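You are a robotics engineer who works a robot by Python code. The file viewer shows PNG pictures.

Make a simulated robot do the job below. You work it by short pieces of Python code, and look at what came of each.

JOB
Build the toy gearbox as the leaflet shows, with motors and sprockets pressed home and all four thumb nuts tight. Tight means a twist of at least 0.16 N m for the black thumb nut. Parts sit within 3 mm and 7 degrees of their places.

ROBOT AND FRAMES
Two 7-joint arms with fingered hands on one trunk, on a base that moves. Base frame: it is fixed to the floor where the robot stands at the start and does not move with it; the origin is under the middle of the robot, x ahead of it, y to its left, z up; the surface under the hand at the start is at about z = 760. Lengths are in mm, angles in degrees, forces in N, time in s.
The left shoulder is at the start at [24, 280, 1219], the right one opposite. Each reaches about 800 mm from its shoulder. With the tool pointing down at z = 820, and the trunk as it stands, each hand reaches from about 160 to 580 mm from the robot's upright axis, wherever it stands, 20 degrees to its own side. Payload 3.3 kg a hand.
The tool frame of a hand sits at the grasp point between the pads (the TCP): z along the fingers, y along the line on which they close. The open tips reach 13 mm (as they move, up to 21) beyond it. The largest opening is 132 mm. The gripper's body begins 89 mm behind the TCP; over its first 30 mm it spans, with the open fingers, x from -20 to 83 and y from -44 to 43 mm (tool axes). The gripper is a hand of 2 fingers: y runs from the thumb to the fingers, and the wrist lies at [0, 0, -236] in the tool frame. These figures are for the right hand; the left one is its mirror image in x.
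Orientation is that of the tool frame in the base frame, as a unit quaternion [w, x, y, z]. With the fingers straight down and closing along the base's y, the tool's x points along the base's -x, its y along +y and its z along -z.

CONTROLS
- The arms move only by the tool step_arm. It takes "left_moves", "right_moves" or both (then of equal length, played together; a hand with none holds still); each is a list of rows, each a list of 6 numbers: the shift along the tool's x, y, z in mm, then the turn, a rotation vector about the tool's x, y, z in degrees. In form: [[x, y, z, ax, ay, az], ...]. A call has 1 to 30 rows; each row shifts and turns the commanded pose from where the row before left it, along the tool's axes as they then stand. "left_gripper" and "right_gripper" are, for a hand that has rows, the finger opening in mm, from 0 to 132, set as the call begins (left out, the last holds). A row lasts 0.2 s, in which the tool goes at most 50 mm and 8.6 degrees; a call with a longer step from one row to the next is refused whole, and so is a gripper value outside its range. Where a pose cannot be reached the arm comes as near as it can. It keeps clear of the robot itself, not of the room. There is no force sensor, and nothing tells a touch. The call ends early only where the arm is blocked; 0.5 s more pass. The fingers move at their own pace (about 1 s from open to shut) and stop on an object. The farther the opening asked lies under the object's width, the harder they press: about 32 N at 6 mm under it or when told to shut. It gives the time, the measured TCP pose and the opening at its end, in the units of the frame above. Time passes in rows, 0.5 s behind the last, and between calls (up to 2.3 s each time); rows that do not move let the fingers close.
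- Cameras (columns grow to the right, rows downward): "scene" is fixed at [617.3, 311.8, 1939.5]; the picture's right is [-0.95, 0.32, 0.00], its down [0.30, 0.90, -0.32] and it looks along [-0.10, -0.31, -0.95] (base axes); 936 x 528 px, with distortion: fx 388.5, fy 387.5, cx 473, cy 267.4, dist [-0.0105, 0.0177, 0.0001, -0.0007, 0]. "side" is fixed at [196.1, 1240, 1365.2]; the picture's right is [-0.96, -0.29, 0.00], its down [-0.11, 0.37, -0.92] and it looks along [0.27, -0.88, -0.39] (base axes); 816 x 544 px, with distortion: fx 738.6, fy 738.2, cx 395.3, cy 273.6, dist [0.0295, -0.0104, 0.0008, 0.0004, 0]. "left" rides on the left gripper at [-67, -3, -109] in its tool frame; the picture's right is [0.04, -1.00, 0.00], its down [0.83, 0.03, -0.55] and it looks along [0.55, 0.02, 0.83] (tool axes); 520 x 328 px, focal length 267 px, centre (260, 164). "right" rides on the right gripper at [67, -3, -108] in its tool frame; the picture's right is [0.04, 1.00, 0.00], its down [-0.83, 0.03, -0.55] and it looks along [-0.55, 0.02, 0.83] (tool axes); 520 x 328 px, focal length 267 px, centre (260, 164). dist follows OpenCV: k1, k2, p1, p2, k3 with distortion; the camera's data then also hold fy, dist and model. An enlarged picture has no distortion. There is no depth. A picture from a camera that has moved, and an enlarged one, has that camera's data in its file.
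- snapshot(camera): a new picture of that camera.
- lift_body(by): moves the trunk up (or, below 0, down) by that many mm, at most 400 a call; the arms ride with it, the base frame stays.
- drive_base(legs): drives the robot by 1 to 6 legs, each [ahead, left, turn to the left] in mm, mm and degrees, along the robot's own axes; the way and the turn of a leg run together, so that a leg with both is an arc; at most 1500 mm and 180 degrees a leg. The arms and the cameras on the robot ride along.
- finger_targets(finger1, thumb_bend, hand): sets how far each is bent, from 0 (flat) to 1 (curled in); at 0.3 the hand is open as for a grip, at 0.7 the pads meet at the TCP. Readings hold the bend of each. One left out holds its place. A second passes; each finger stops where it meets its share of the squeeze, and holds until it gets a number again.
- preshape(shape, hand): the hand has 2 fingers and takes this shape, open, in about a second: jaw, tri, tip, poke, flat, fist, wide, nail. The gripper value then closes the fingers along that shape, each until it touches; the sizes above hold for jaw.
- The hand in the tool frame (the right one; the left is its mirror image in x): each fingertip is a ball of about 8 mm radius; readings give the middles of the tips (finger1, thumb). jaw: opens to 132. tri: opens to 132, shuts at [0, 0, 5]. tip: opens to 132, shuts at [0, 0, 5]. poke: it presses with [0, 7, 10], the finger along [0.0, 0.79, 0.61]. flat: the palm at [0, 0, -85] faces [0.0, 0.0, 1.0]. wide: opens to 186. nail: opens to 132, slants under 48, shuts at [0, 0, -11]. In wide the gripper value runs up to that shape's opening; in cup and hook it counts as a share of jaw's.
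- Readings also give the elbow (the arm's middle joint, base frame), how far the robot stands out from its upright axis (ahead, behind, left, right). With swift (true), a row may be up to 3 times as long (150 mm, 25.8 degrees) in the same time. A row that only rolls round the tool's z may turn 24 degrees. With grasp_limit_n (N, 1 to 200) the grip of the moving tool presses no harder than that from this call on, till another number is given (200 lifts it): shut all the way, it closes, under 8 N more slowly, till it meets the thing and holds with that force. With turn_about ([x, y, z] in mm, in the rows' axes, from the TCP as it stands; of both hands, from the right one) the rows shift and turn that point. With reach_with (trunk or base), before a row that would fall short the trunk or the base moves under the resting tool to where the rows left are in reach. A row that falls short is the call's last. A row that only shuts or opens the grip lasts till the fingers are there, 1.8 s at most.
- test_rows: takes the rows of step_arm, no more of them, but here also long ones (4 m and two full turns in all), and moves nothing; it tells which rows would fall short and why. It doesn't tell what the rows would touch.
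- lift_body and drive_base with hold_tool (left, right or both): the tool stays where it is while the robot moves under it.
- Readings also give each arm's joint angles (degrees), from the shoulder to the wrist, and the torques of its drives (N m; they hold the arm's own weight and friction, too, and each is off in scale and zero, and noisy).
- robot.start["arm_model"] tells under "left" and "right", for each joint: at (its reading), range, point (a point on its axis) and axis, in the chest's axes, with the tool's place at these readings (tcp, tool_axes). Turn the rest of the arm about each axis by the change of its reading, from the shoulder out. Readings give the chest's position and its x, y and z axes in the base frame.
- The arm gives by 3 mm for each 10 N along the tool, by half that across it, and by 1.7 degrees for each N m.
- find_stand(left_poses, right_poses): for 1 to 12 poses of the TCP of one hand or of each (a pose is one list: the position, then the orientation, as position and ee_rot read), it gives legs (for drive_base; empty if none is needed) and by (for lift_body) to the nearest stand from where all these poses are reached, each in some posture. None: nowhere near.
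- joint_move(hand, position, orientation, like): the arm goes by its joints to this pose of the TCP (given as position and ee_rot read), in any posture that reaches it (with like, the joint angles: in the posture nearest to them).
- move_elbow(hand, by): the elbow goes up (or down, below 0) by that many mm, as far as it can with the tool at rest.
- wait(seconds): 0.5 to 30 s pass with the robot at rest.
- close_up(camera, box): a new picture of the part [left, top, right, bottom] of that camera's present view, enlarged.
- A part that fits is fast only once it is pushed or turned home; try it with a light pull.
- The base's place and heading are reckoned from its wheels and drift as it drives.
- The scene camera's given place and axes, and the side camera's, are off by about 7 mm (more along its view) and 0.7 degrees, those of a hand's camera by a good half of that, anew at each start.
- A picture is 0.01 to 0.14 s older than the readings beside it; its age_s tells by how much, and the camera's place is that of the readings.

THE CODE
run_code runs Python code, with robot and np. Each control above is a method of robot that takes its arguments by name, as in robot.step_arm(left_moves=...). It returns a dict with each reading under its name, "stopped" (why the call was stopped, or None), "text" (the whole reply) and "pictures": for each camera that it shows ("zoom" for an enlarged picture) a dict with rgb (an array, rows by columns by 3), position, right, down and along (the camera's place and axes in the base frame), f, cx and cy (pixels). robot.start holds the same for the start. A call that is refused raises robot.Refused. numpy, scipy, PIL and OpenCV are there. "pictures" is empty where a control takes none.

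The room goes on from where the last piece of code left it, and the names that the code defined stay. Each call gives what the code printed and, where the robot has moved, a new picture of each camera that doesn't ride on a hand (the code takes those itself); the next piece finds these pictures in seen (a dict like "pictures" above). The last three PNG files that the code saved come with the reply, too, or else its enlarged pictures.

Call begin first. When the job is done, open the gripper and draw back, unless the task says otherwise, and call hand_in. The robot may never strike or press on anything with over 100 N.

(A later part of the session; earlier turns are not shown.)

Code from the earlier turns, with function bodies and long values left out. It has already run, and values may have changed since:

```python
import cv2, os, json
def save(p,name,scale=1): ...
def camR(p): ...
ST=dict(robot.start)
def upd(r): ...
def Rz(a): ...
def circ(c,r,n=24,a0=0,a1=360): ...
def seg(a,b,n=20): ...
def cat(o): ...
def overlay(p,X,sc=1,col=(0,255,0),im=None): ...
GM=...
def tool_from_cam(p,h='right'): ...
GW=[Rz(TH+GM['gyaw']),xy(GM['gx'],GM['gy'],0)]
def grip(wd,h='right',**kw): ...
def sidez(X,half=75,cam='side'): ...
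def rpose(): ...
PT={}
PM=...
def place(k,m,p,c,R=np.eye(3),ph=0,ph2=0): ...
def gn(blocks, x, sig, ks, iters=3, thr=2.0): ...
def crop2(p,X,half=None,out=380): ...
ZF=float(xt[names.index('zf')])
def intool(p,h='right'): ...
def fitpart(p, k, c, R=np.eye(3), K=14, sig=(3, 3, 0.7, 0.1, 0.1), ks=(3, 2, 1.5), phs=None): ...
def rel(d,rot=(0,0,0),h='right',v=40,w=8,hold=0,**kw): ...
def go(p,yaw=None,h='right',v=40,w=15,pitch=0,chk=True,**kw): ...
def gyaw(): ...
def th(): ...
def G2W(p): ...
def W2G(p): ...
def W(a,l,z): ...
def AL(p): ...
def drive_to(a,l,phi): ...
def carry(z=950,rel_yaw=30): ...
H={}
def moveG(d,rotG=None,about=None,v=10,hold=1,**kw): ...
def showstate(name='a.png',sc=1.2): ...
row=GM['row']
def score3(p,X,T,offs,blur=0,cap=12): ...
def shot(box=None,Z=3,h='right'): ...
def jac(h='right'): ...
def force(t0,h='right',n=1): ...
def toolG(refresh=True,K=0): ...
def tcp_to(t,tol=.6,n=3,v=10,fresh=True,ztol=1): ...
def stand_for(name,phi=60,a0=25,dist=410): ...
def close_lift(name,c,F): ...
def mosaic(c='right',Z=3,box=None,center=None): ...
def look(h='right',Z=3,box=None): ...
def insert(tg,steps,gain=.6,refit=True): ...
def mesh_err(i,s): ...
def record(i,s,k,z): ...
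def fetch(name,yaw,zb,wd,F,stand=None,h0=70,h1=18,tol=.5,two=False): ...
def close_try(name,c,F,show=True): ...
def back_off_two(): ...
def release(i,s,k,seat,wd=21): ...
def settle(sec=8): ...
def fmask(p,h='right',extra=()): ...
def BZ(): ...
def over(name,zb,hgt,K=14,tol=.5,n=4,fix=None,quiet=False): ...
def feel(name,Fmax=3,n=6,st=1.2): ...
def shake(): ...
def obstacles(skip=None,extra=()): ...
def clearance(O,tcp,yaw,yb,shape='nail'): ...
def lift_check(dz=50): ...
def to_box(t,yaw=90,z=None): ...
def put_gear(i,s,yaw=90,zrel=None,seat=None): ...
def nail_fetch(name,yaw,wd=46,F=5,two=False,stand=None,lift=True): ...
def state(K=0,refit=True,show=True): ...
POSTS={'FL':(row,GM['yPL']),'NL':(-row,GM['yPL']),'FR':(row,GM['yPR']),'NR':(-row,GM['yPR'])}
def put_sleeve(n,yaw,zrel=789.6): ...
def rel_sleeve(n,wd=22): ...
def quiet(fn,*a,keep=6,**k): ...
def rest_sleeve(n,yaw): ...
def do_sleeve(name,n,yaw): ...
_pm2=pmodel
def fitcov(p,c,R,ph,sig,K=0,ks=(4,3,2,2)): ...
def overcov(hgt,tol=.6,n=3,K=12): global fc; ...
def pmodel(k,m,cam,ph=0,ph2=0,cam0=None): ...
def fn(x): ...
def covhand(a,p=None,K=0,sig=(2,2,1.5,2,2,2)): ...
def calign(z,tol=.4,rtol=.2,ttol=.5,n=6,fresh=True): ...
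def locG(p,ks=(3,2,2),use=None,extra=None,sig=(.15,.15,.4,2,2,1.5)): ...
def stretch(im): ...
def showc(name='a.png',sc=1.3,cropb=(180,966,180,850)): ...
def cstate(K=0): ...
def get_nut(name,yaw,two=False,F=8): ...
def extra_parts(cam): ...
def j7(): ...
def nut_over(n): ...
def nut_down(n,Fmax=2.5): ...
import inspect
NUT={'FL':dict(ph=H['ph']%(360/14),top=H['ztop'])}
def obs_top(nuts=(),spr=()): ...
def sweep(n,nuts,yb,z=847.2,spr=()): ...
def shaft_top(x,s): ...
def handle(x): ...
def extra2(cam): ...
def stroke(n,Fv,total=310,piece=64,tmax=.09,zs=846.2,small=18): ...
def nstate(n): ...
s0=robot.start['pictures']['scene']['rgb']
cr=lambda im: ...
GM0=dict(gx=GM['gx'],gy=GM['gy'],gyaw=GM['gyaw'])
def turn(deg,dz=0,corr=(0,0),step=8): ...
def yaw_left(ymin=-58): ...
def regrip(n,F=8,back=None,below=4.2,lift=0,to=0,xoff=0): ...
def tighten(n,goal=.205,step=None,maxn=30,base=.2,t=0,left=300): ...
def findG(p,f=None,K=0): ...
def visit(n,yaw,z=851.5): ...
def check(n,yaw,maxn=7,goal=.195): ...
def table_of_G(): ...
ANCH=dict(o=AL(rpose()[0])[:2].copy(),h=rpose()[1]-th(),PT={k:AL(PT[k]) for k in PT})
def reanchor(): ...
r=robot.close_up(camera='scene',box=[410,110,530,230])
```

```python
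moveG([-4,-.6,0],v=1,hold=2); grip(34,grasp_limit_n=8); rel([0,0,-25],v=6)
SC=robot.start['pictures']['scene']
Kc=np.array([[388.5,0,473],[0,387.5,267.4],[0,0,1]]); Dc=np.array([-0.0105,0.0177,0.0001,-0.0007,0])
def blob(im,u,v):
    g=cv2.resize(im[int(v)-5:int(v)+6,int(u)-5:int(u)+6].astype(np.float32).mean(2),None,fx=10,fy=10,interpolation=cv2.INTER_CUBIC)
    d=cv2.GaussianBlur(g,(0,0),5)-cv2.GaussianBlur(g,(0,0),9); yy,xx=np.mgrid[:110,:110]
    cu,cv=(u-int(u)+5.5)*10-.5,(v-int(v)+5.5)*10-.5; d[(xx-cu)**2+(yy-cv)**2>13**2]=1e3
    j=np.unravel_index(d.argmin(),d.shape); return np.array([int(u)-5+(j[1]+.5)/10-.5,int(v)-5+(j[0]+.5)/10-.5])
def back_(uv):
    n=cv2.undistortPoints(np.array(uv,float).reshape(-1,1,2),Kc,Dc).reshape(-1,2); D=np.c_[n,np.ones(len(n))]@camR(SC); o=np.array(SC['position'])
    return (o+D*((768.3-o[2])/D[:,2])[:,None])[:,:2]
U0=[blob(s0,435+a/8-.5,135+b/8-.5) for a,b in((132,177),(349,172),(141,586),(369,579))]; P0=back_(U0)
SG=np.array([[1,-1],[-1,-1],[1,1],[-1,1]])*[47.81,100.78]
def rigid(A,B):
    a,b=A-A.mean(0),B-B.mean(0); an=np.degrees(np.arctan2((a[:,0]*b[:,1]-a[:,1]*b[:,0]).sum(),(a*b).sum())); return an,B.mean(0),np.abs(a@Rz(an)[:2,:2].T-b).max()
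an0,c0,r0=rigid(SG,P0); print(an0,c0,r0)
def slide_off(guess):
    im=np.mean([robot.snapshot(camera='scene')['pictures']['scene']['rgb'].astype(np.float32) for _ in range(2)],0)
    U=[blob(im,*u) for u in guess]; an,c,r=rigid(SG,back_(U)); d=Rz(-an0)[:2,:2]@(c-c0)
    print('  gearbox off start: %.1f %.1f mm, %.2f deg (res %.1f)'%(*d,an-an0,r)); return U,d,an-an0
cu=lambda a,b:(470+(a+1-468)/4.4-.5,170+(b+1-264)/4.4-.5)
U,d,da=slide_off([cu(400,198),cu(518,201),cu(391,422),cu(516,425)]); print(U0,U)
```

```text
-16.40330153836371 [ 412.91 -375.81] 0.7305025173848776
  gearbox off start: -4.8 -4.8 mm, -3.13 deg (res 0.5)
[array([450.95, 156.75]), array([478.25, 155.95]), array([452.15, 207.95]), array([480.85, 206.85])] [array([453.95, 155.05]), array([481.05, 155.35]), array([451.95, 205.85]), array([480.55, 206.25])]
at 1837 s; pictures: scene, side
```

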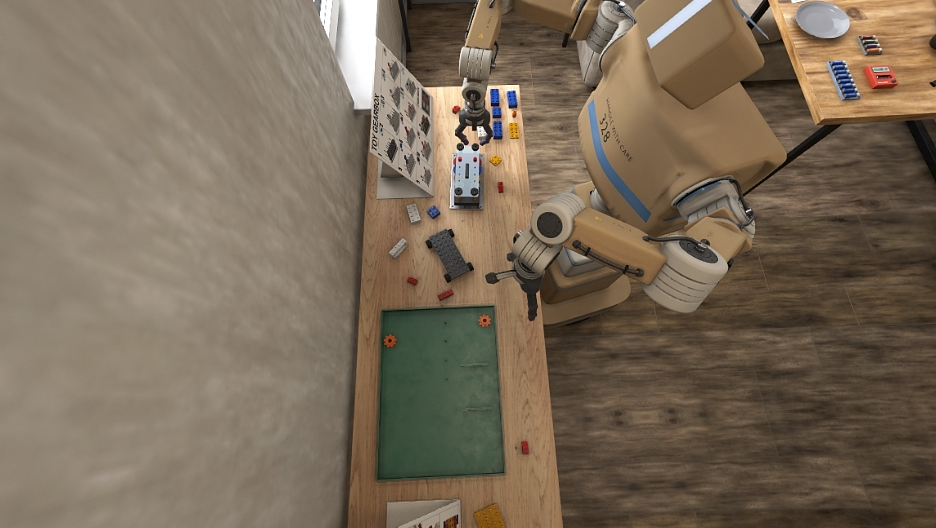

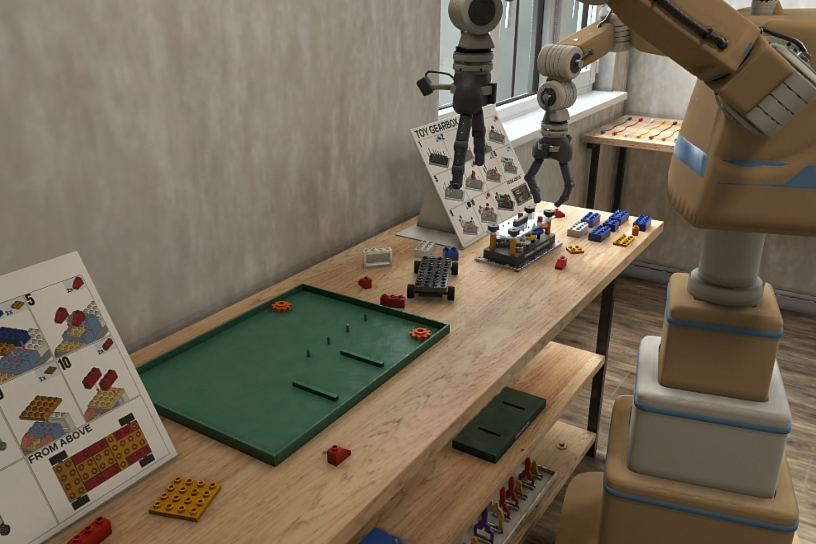

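```python
def set_from_scene(d,da):
    o,h=rpose(); TR=Rz(h-ANCH['h']); to=np.r_[o[:2],0]-TR@np.r_[ANCH['o'],0]
    GW[0]=TR@Rz(GM0['gyaw']+da); GW[1]=to+TR@np.array([GM0['gx']+d[0],GM0['gy']+d[1],0]); return reanchor()
set_from_scene(d,da); g=findG(shot(),None,20); print(g['info']); g=findG(shot()); print(g['info'],reanchor())
assert g['info']['inl']>150
visit('NR',128,z=853); H['zt']=H['ztop']=845.7
regrip('NR',F=24,back=0,below=3.2,to=0)
def need(d,da): return -d-np.radians(da)*np.array([-POSTS['NR'][1],POSTS['NR'][0]])
for i in range(9):
    e=need(d,da); n_=np.linalg.norm(e)
    if n_<1.0: break
    st=e/n_*min(2.5,n_*.8); moveG([st[0],st[1],0],v=1.2,hold=2)
    h=fitpart(intool(shot()),'nut',H['f']['c'],H['f']['R'],8,(2,2,.15,1,1)); H['f']=h; Fv=force(H['t0'])
    U,d,da=slide_off(U); print('   need',need(d,da),'hand',h['c'],'F',Fv,ST['right_grip_width'])
    if np.hypot(*Fv[:2])>20 or abs(h['c'][0])>3 or ST['right_grip_width']<17: break
```

```text
G search [-3.75  0.2   0.  ] 0 389
{'med': 0.63, 'inl': 244, 'n': 668}
{'med': 0.5, 'inl': 255, 'n': 668} [-8.44 -4.24 -3.3 ]
{'med': 0.62, 'inl': 141, 'n': 668} [-26.05 -85.6  871.58] 127.68391055715449
{'med': 0.48, 'inl': 139, 'n': 668} [-25.52 -84.17 853.91]
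 yaw 128 j7 -46 tau 0.21 nut -24.9 -84.4 top 845.54 hand 0.1 -0.4 14.3 ph 4.2 phG 3.3 F 1.3 0.3 -1.9 fit 37/117
  gearbox off start: -4.9 -4.7 mm, -3.19 deg (res 0.5)
   need [9.63 3.26] hand [-0.06  0.01 14.29] F [-2.7   0.81 -3.28] 19.0
  gearbox off start: -5.0 -4.7 mm, -3.15 deg (res 0.6)
   need [9.66 3.27] hand [-0.48  1.22 14.25] F [-7.06  2.63 -3.31] 18.7
  gearbox off start: -4.9 -4.8 mm, -3.29 deg (res 0.6)
   need [9.79 3.32] hand [-0.45  2.13 14.21] F [-8.    1.16 -3.43] 18.5
  gearbox off start: -2.9 -5.2 mm, -2.10 deg (res 0.8)
   need [6.01 4.32] hand [-0.41  2.58 14.16] F [-8.89  0.97 -3.53] 18.3
  gearbox off start: -2.1 -5.3 mm, -1.84 deg (res 3.7)
   need [4.85 4.46] hand [-0.25  3.47 14.09] F [-9.96 -1.36 -3.26] 18.4
  gearbox off start: -1.6 -4.9 mm, -1.59 deg (res 0.9)
   need [3.95 4.21] hand [-0.29  3.8  14.04] F [-8.76 -2.73 -5.32] 17.6
  gearbox off start: -2.0 -5.5 mm, -2.09 deg (res 3.0)
   need [5.06 4.63] hand [-0.31  3.99 13.98] F [-9.93 -3.93 -3.18] 17.8
  gearbox off start: -0.2 -4.2 mm, -1.59 deg (res 3.6)
   need [2.53 3.53] hand [ 0.17  3.59 13.95] F [-8.11 -4.47 -5.89] 17.5
  gearbox off start: 1.0 -2.6 mm, -1.09 deg (res 2.0)
   need [0.59 2.16] hand [ 0.73  3.53 13.9 ] F [-9.26 -5.39 -2.02] 17.5
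at 1853 s; pictures: scene, side, 9823_zoom.png, 9824_zoom.png, 9825_zoom.png
```

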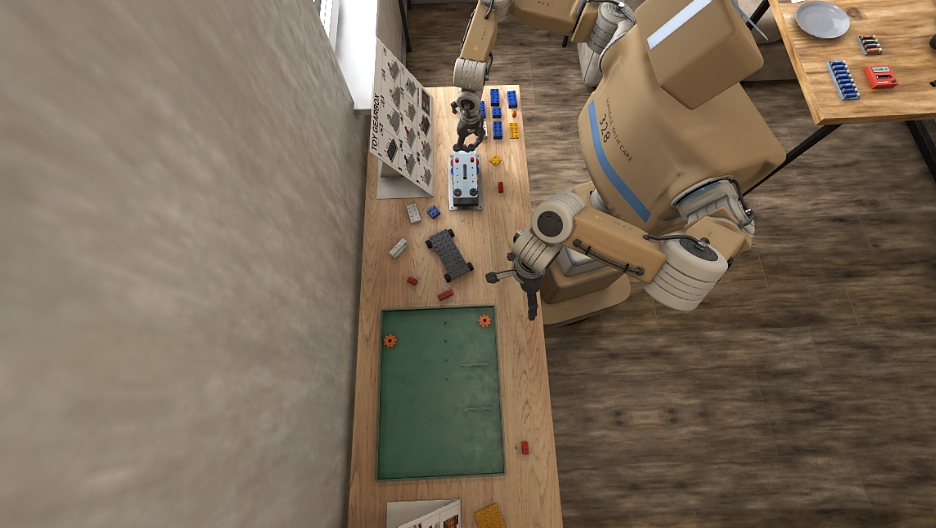

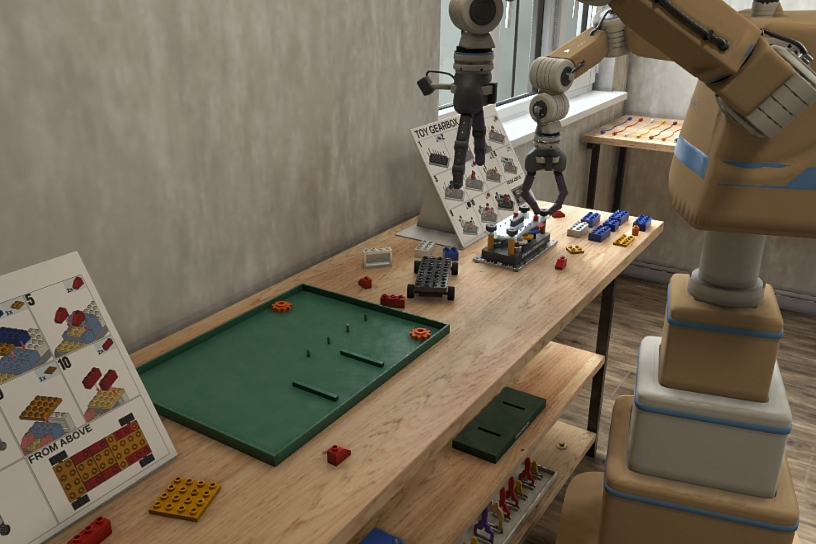

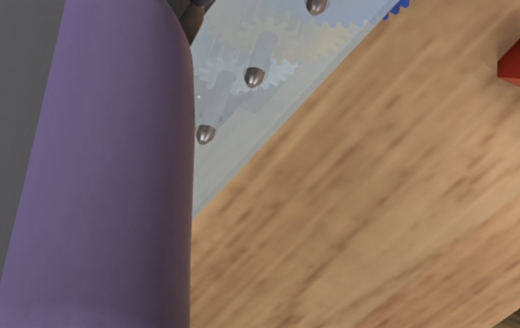

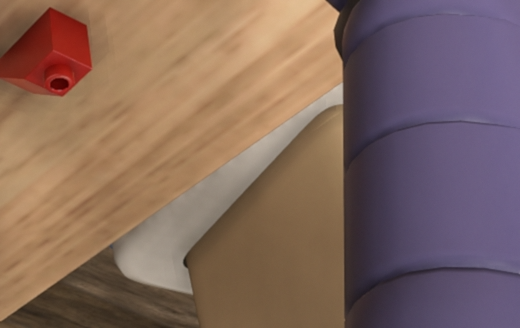

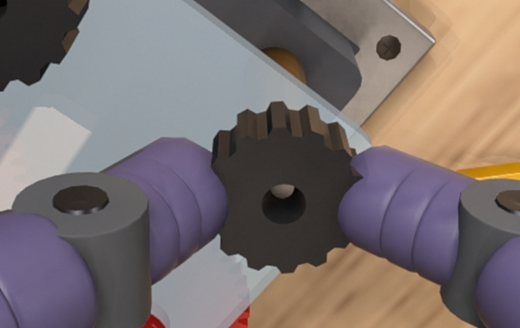

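```python
moveG([-4,-2.5,0],v=1.2,hold=2); grip(35,grasp_limit_n=8); rel([0,0,-30],v=6)
U,d,da=slide_off(U)
go(G2W([0,-60,900]),gyaw()+90)
U,d,da=slide_off(U)
set_from_scene(d,da); g=findG(shot(),None,25); print(g['info']); g=findG(shot()); H['g']=g; print(g['info'],reanchor())
s1=robot.snapshot(camera='scene')['pictures']['scene']['rgb']; save(np.hstack([cr(s0),cr(s1)]),'b.png')
save(overlay(g,g['X'],1.2)[::-1,::-1],'a.png')
```

```text
gearbox off start: 2.2 -2.0 mm, -0.57 deg (res 1.3)
  gearbox off start: 2.2 -2.0 mm, -0.52 deg (res 0.9)
 G search [-1.21  0.35  0.  ] 0.3 470
{'med': 0.5, 'inl': 268, 'n': 668}
{'med': 0.5, 'inl': 271, 'n': 668} [ 0.67 -1.58 -0.19]
at 1859 s; pictures: scene, side, b.png, a.png
```

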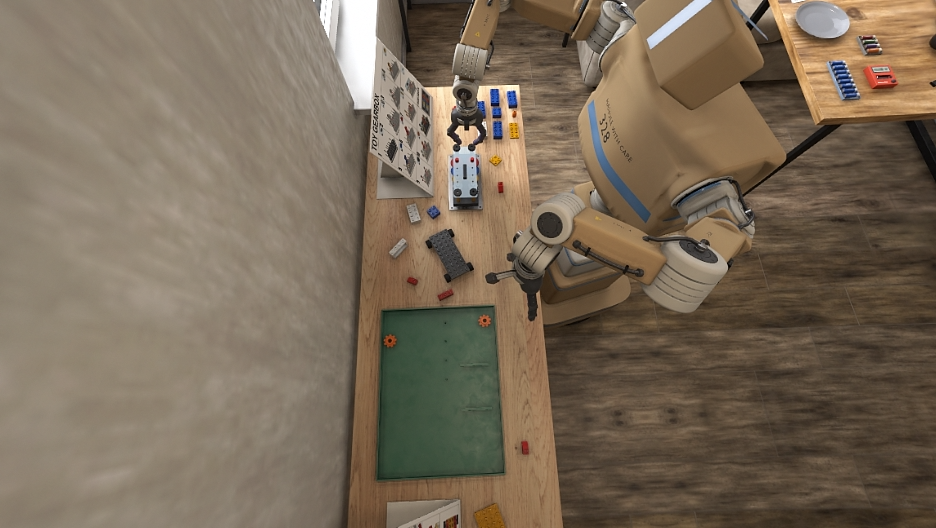

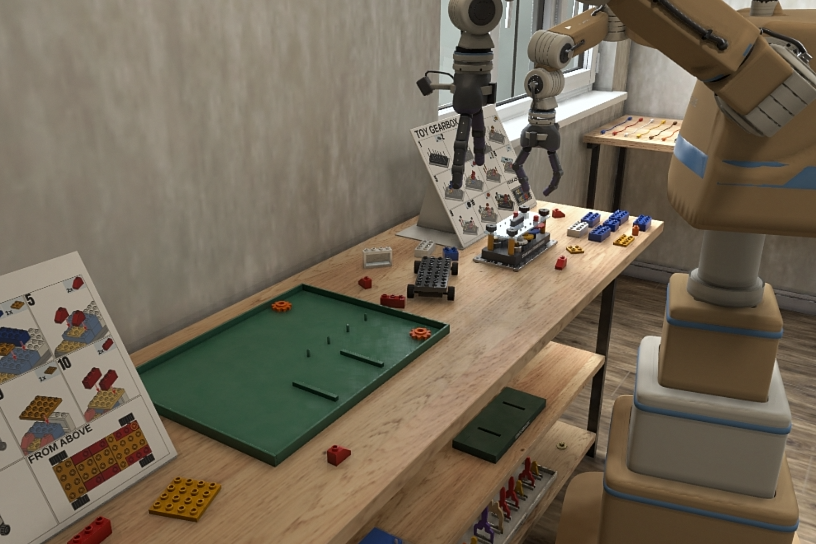

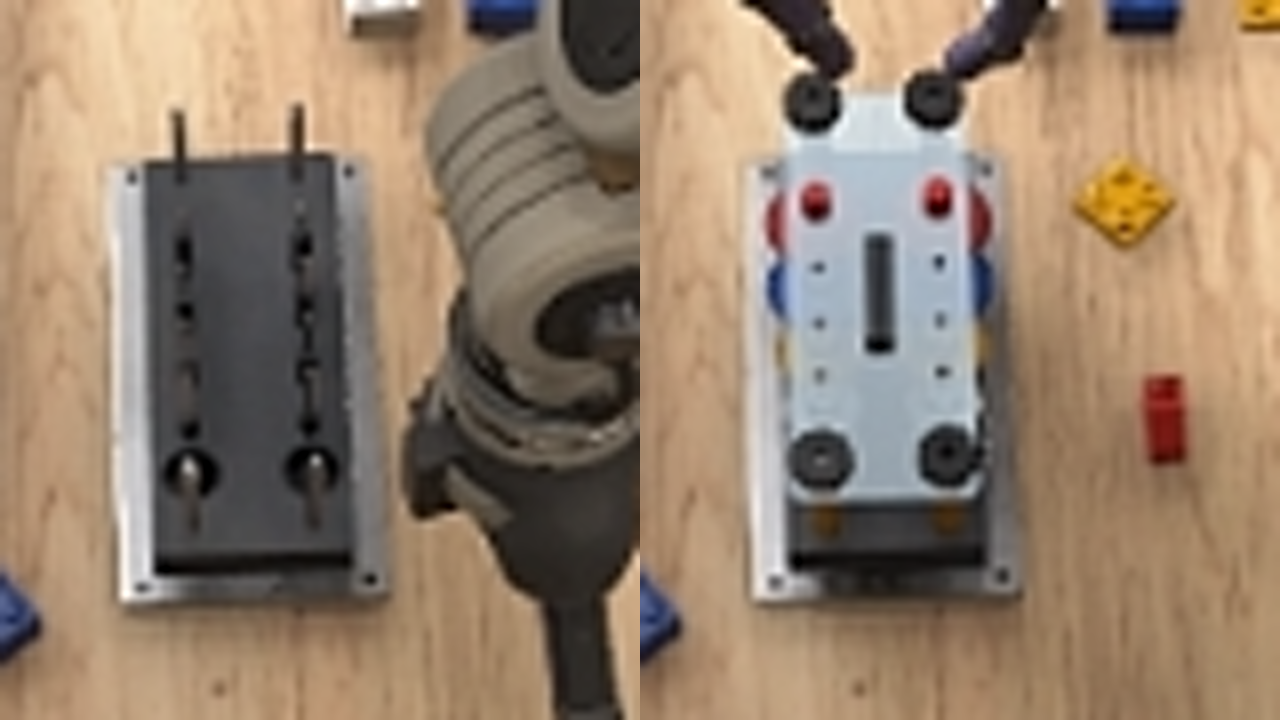

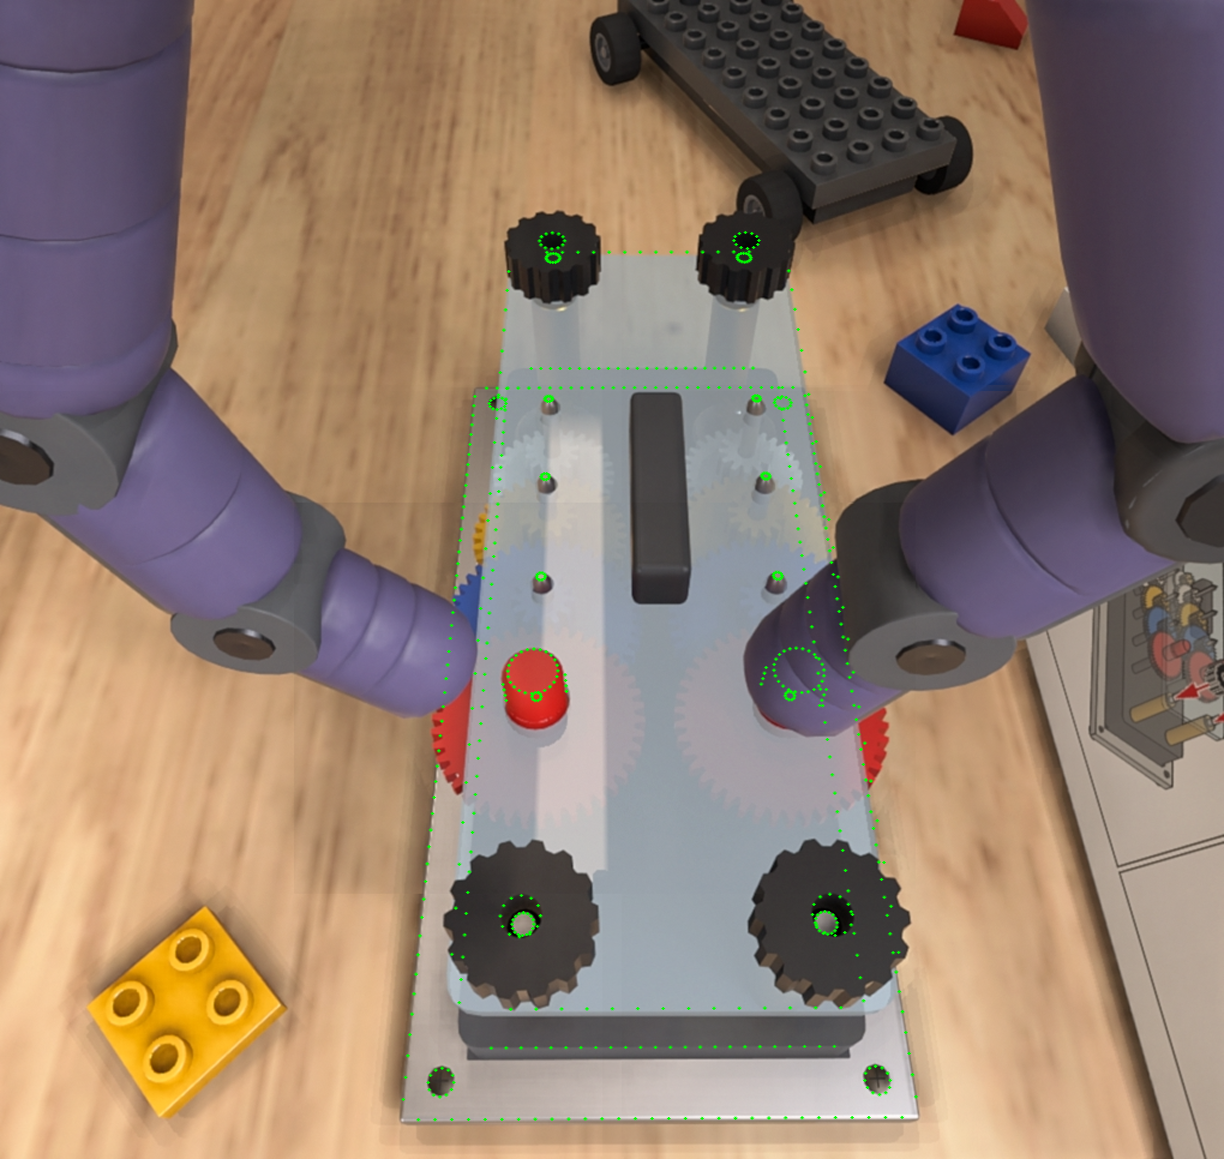

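```python
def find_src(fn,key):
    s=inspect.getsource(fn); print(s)
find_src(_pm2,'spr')
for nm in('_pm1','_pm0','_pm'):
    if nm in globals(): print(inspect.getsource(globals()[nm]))
st=stand_for('spr2',60,28); print(st); carry(); upd(robot.preshape(shape='nail',hand='right')); grip(47,grasp_limit_n=5)
drive_to(*st); go(PT['spr2']+[0,0,75],th()+20); print(ST['right_joint angles'])
p=shot(); save(p['rgb'][::-1,::-1],'a.png')
```

```text
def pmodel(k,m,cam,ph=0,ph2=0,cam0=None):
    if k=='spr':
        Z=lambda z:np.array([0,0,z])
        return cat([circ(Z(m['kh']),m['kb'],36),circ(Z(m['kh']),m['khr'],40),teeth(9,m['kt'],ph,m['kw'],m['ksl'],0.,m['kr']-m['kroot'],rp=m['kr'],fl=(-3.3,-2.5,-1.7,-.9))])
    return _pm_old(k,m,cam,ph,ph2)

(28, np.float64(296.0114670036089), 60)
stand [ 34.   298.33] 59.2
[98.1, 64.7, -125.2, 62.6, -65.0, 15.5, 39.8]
at 1871 s; pictures: scene, side, a.png
```

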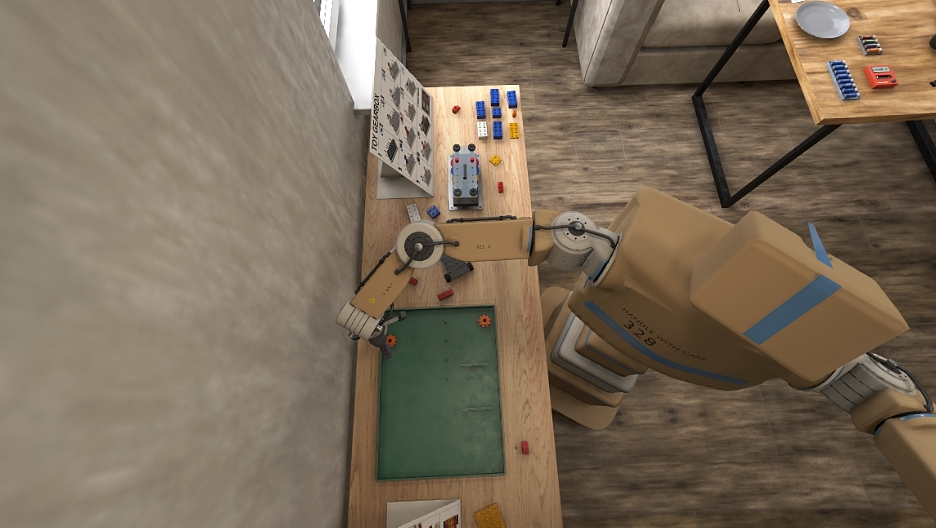

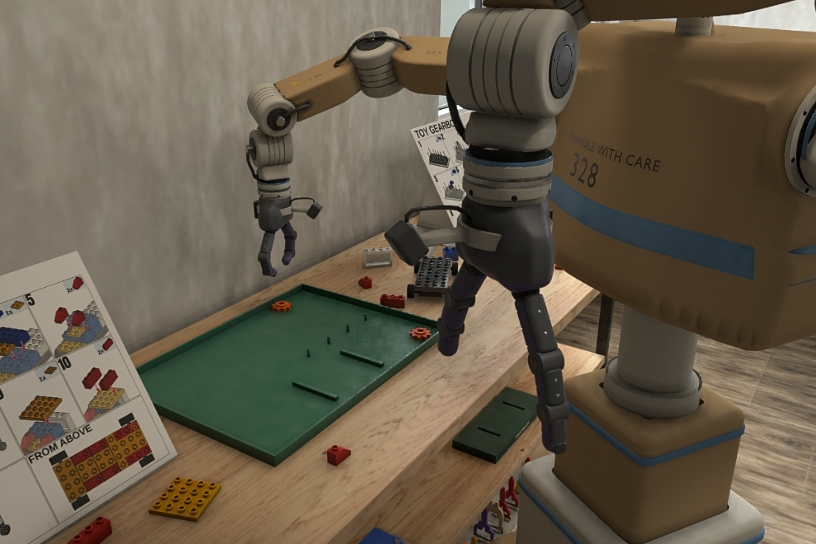

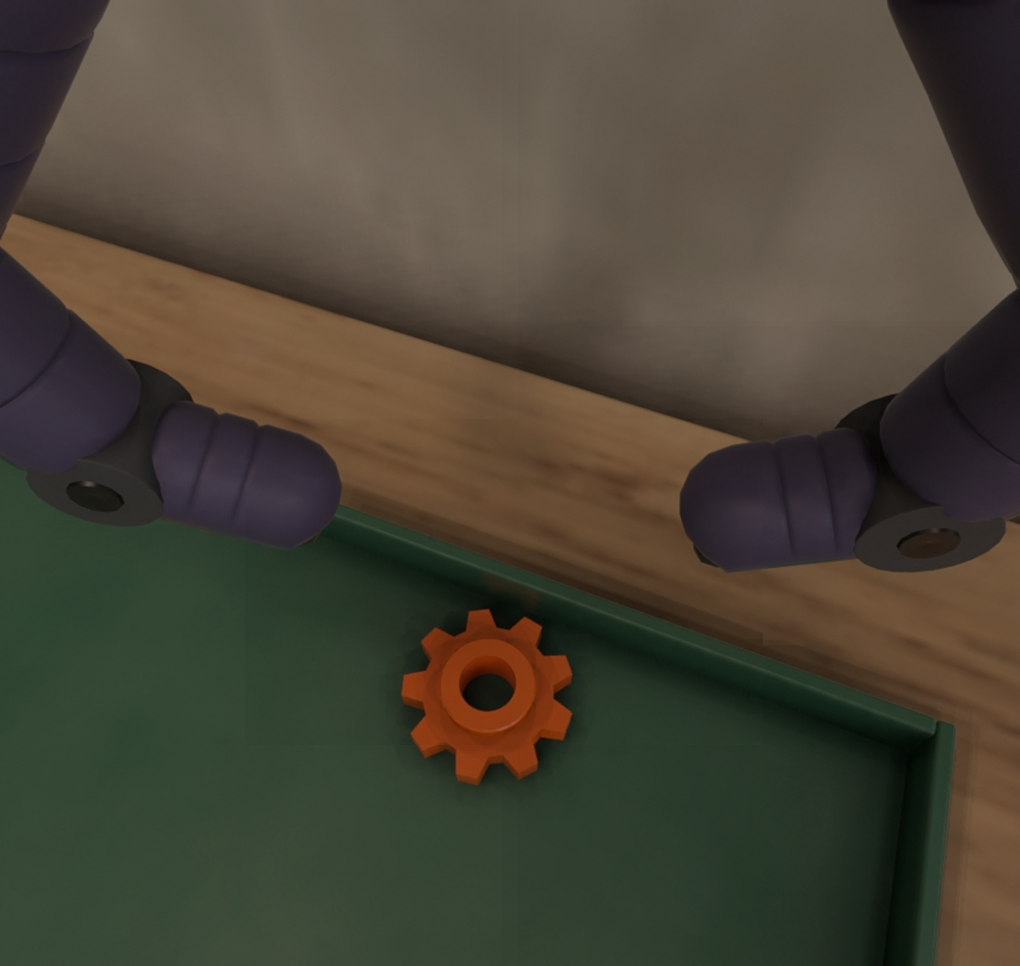

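```python
f=fitpart(p,'spr',PT['spr2'],K=60,sig=(3,3,1.5,.1,.1)); print(f['c'],f['ph'],f['info'],PT['spr2'])
PT['spr2']=np.r_[f['c'][:2],ZF]
save(crop2(p,f['X'],out=800),'a.png')
save(sidez(PT['spr2']+[5,-8,5],35),'b.png')
```

```text
[787.02  50.23 765.75] 9.446716121874944 {'med': 0.67, 'inl': 58, 'n': 166} [788.82  44.29 765.92]
at 1871 s; pictures: a.png, b.png
```

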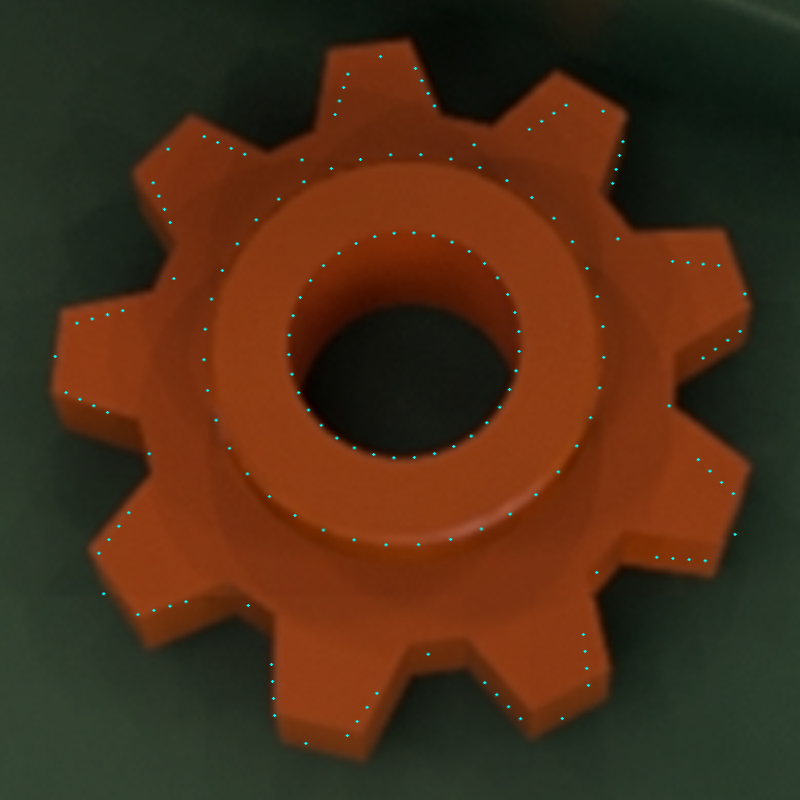

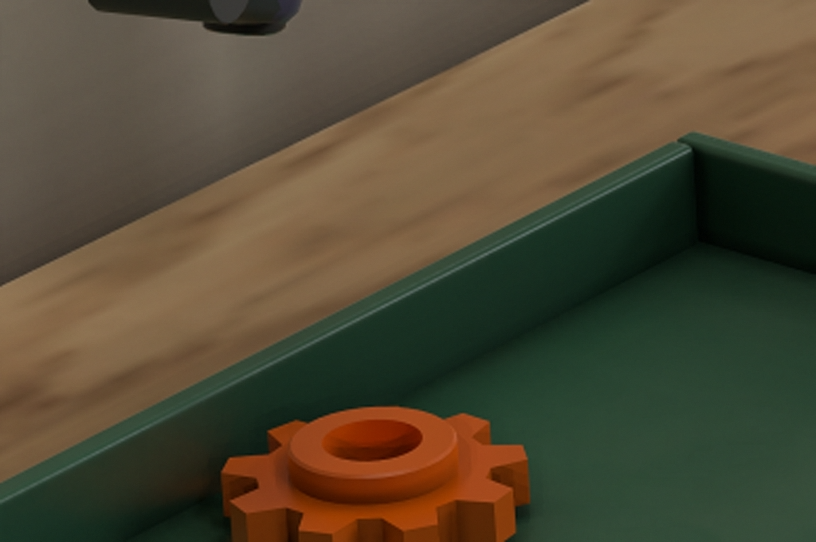

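```python
save(sidez(PT['spr2']+[8,-8,-18],35),'b.png')
pA=p
go(PT['spr2']+[0,0,35],th()+5); pB=shot()
keys=['kr','kroot','kt','kw','ksl','khr','kb']
def fitspr(pics,c0,ph0,init):
    def blk(i,p):
        def fn(x):
            m=dict(PM); m.update(zip(keys,x[:len(keys)])); return (p,)+place('spr',m,p,x[len(keys):len(keys)+3],np.eye(3),x[-1],0)
        return (list(range(len(keys)))+list(range(len(keys)+4*i,len(keys)+4*i+4)),fn)
    x=np.r_[init,np.concatenate([np.r_[c,ph0] for c in c0])]
    sig=np.r_[[1,1,2,1,.2,.5,.3],np.tile([1,1,.5,3],len(pics))]
    x,info,sd=gn([blk(i,p) for i,p in enumerate(pics)],x,sig,(5,4,3,2,1.5)); return x,info,sd
PM.update(kt=7.5,kw=2.1,ksl=.25,khr=10.1,kr=19.3,kroot=14.2)
fA=fitpart(pA,'spr',PT['spr2'],K=20,sig=(3,3,1.5,.1,.1)); fB=fitpart(pB,'spr',PT['spr2'],K=30,sig=(3,3,1.5,.1,.1)); print(fA['c'],fA['ph'],fA['info'],fB['c'],fB['ph'],fB['info'])
x,info,sd=fitspr([pA,pB],[fA['c'],fB['c']],fA['ph'],[PM[k] for k in keys]); print(dict(zip(keys,np.round(x,2))),x[7:],info)
PM.update(zip(keys,x[:7]))
fB=fitpart(pB,'spr',PT['spr2'],K=30,sig=(3,3,1.5,.1,.1)); print(fB['c'],fB['ph'],fB['info'])
save(crop2(pB,fB['X'],out=800),'a.png')
```

```text
[786.35  50.1  767.91] 11.365949502705847 {'med': 0.31, 'inl': 120, 'n': 166} [787.12  50.54 768.65] 11.43786767666474 {'med': 0.23, 'inl': 115, 'n': 166}
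{'kr': np.float64(18.55), 'kroot': np.float64(14.19), 'kt': np.float64(8.21), 'kw': np.float64(2.28), 'ksl': np.float64(0.26), 'khr': np.float64(10.2), 'kb': np.float64(6.05)} [786.12  50.07 767.95  11.37 786.88  50.59 768.53  11.45] {'med': 0.23, 'inl': 264, 'n': 332}
[786.88  50.59 768.52] 11.453903301295234 {'med': 0.2, 'inl': 134, 'n': 166}
at 1872 s; pictures: scene, side, b.png, a.png
```

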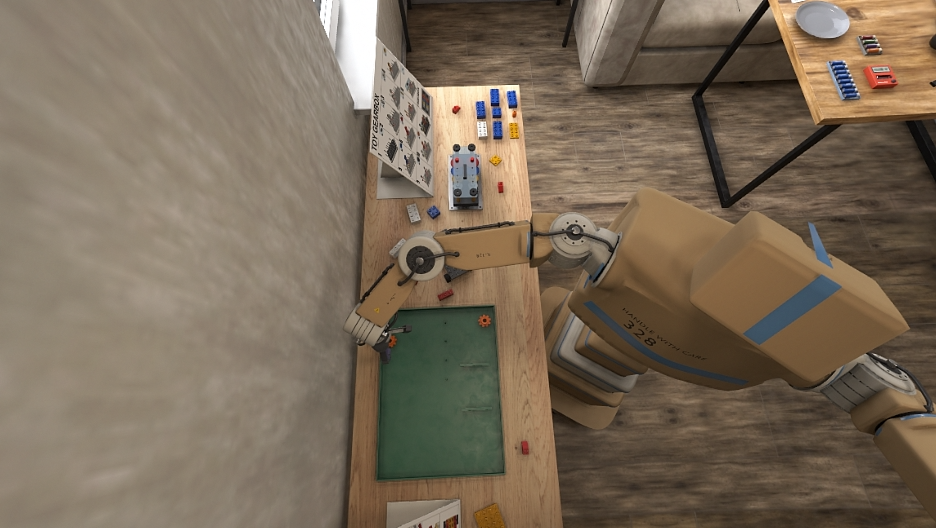

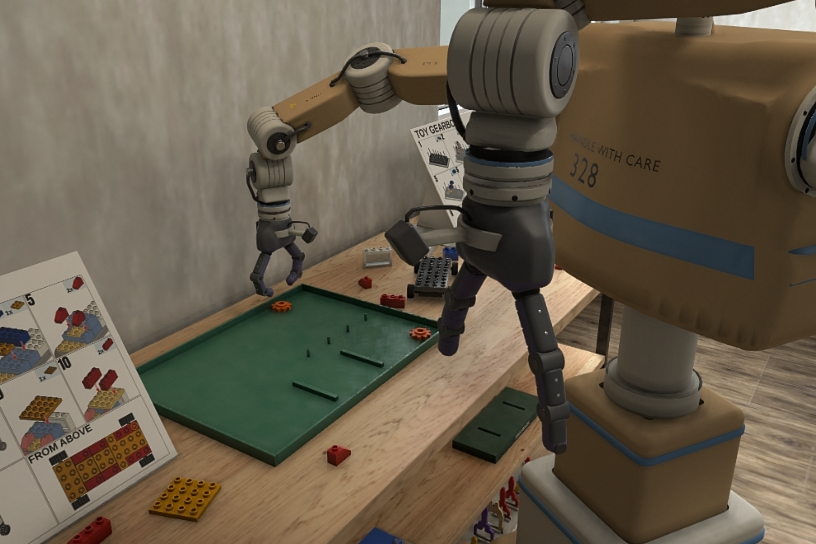

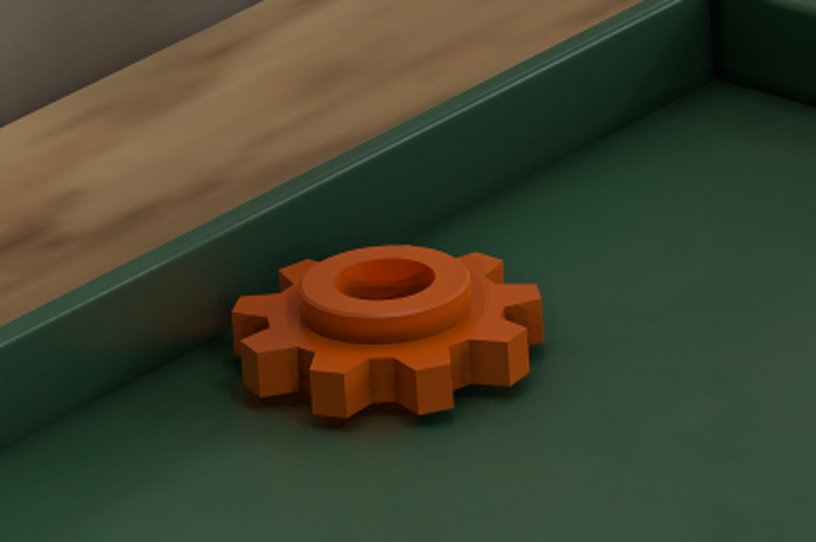

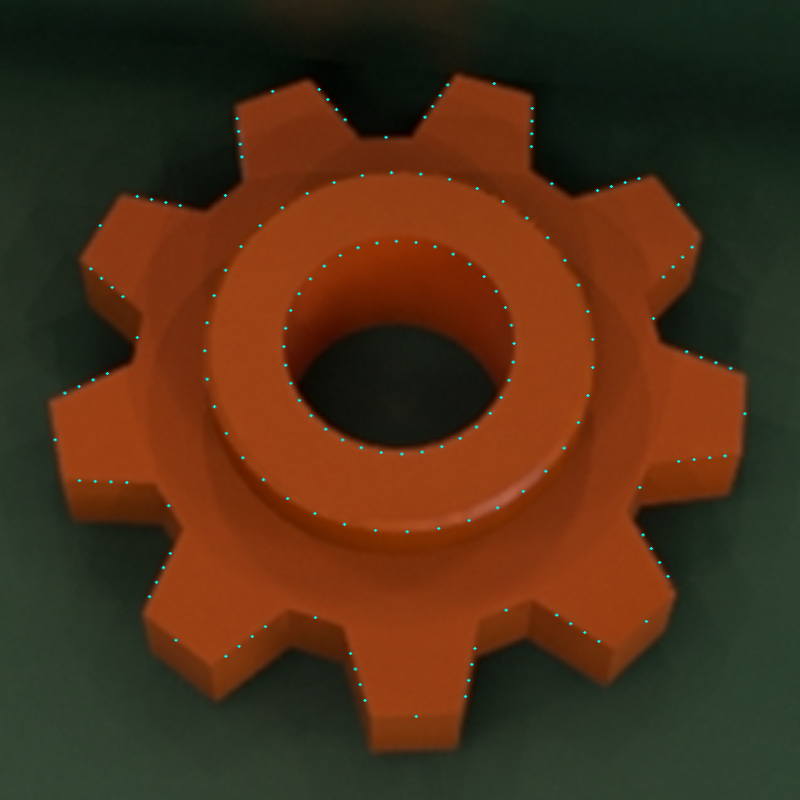

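```python
c=fB['c']; top=c+[0,0,PM['kh']]; dcam=pB['position']-top; a0=np.degrees(np.arctan2(dcam[1],dcam[0]))
sc=[(score3(pB,*circ(top-[0,0,dd],PM['kb'],20,a0+180-45,a0+180+45),np.zeros((1,3)))[0],dd) for dd in np.arange(8,16,.2)]; print(max(sc))
er=np.radians(fB['ph']+40*np.arange(9)); near=[a for a in er if np.cos(a-np.radians(a0))>.7]
def tb(dd): return cat([seg(top+[0,0,-dd]+PM['kr']*np.array([np.cos(a),np.sin(a),0])-1.5*np.array([-np.sin(a),np.cos(a),0]),top+[0,0,-dd]+PM['kr']*np.array([np.cos(a),np.sin(a),0])+1.5*np.array([-np.sin(a),np.cos(a),0]),4) for a in near])
print(max([(score3(pB,*tb(dd),np.zeros((1,3)))[0],dd) for dd in np.arange(6,13,.2)]), 'top',top[2],'th',th())
for s,spr in((1,()),(-1,(1,)),(-1,()),(1,(-1,))):
    O=obs_top(list(POSTS),spr); O=O[np.hypot(O[:,0]-s*row,O[:,1]-GM['y4'])>7]
    for yb in(25,30):
        print(s,spr,yb,' '.join('%d:%.0f'%(y,clearance(O,np.array([s*row,GM['y4'],833.3]),y,yb,'nail')) for y in range(0,181,10)))
```

```text
(np.float64(52.17112183550981), np.float64(10.199999999999992))
(np.float64(32.41677951973592), np.float64(8.400000000000002)) top 779.9796593535249 th -18.714234453150798
1 () 25 0:-7 10:-6 20:-3 30:-4 40:-7 50:-5 60:-3 70:2 80:1 90:0 100:1 110:6 120:6 130:3 140:4 150:3 160:-2 170:-5 180:-6
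1 () 30 0:-8 10:-8 20:-4 30:-6 40:-7 50:-6 60:-4 70:2 80:1 90:-1 100:1 110:6 120:2 130:-0 140:1 150:2 160:-4 170:-7 180:-8
-1 (1,) 25 0:-7 10:-6 20:-3 30:3 40:4 50:3 60:4 70:0 80:-2 90:-4 100:-2 110:0 120:-3 130:-5 140:-7 150:-4 160:-2 170:-5 180:-6
-1 (1,) 30 0:-8 10:-8 20:-4 30:2 40:0 50:-1 60:2 70:-1 80:-5 90:-6 100:-5 110:-1 120:-4 130:-6 140:-7 150:-6 160:-4 170:-7 180:-8
-1 () 25 0:-7 10:-6 20:-3 30:3 40:4 50:3 60:5 70:6 80:1 90:0 100:1 110:2 120:-3 130:-5 140:-7 150:-4 160:-2 170:-5 180:-6
-1 () 30 0:-8 10:-8 20:-4 30:2 40:0 50:-1 60:2 70:6 80:1 90:-1 100:1 110:2 120:-4 130:-6 140:-7 150:-6 160:-4 170:-7 180:-8
1 (-1,) 25 0:-7 10:-6 20:-3 30:-4 40:-7 50:-5 60:-3 70:0 80:-2 90:-3 100:-2 110:0 120:4 130:3 140:4 150:3 160:-2 170:-5 180:-6
1 (-1,) 30 0:-8 10:-8 20:-4 30:-6 40:-7 50:-6 60:-4 70:-1 80:-4 90:-5 100:-4 110:-1 120:2 130:-0 140:1 150:2 160:-4 170:-7 180:-8
at 1872 s; pictures: none, as the robot has not moved
```

```python
yw=min([fB['ph']-90+20*k for k in range(-3,8)],key=lambda a:abs(a-th())); print(yw-th())
PT['spr2']=np.r_[fB['c'][:2],ZF]
go(PT['spr2']+[0,0,14],yw); pC=shot(); fC=fitpart(pC,'spr',fB['c'],K=25,sig=(3,3,1.5,.1,.1)); print(fC['c'],fC['info'],tool_from_cam(pC)[0],ST['right_fingertips'])
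x,info,sd=fitspr([pA,pB,pC],[fA['c'],fB['c'],fC['c']],fA['ph'],[PM[k] for k in keys]); print(dict(zip(keys,np.round(x,2))),x[7:],info)
save(pC['rgb'][::-1,::-1],'a.png'); save(sidez(PT['spr2']+[8,-8,-12],50),'b.png')
```

```text
0.16813775444603962
[788.06  51.6  766.44] {'med': 0.22, 'inl': 129, 'n': 166} [788.73  52.35 779.71] [[0.3, 31.9, -11.1], [-0.4, -33.0, -11.3]]
{'kr': np.float64(18.56), 'kroot': np.float64(14.2), 'kt': np.float64(8.14), 'kw': np.float64(2.27), 'ksl': np.float64(0.26), 'khr': np.float64(10.25), 'kb': np.float64(6.06)} [786.13  50.07 767.99  11.37 786.92  50.59 768.51  11.46 788.14  51.58 766.33  11.38] {'med': 0.18, 'inl': 388, 'n': 498}
at 1873 s; pictures: scene, side, a.png, b.png
```

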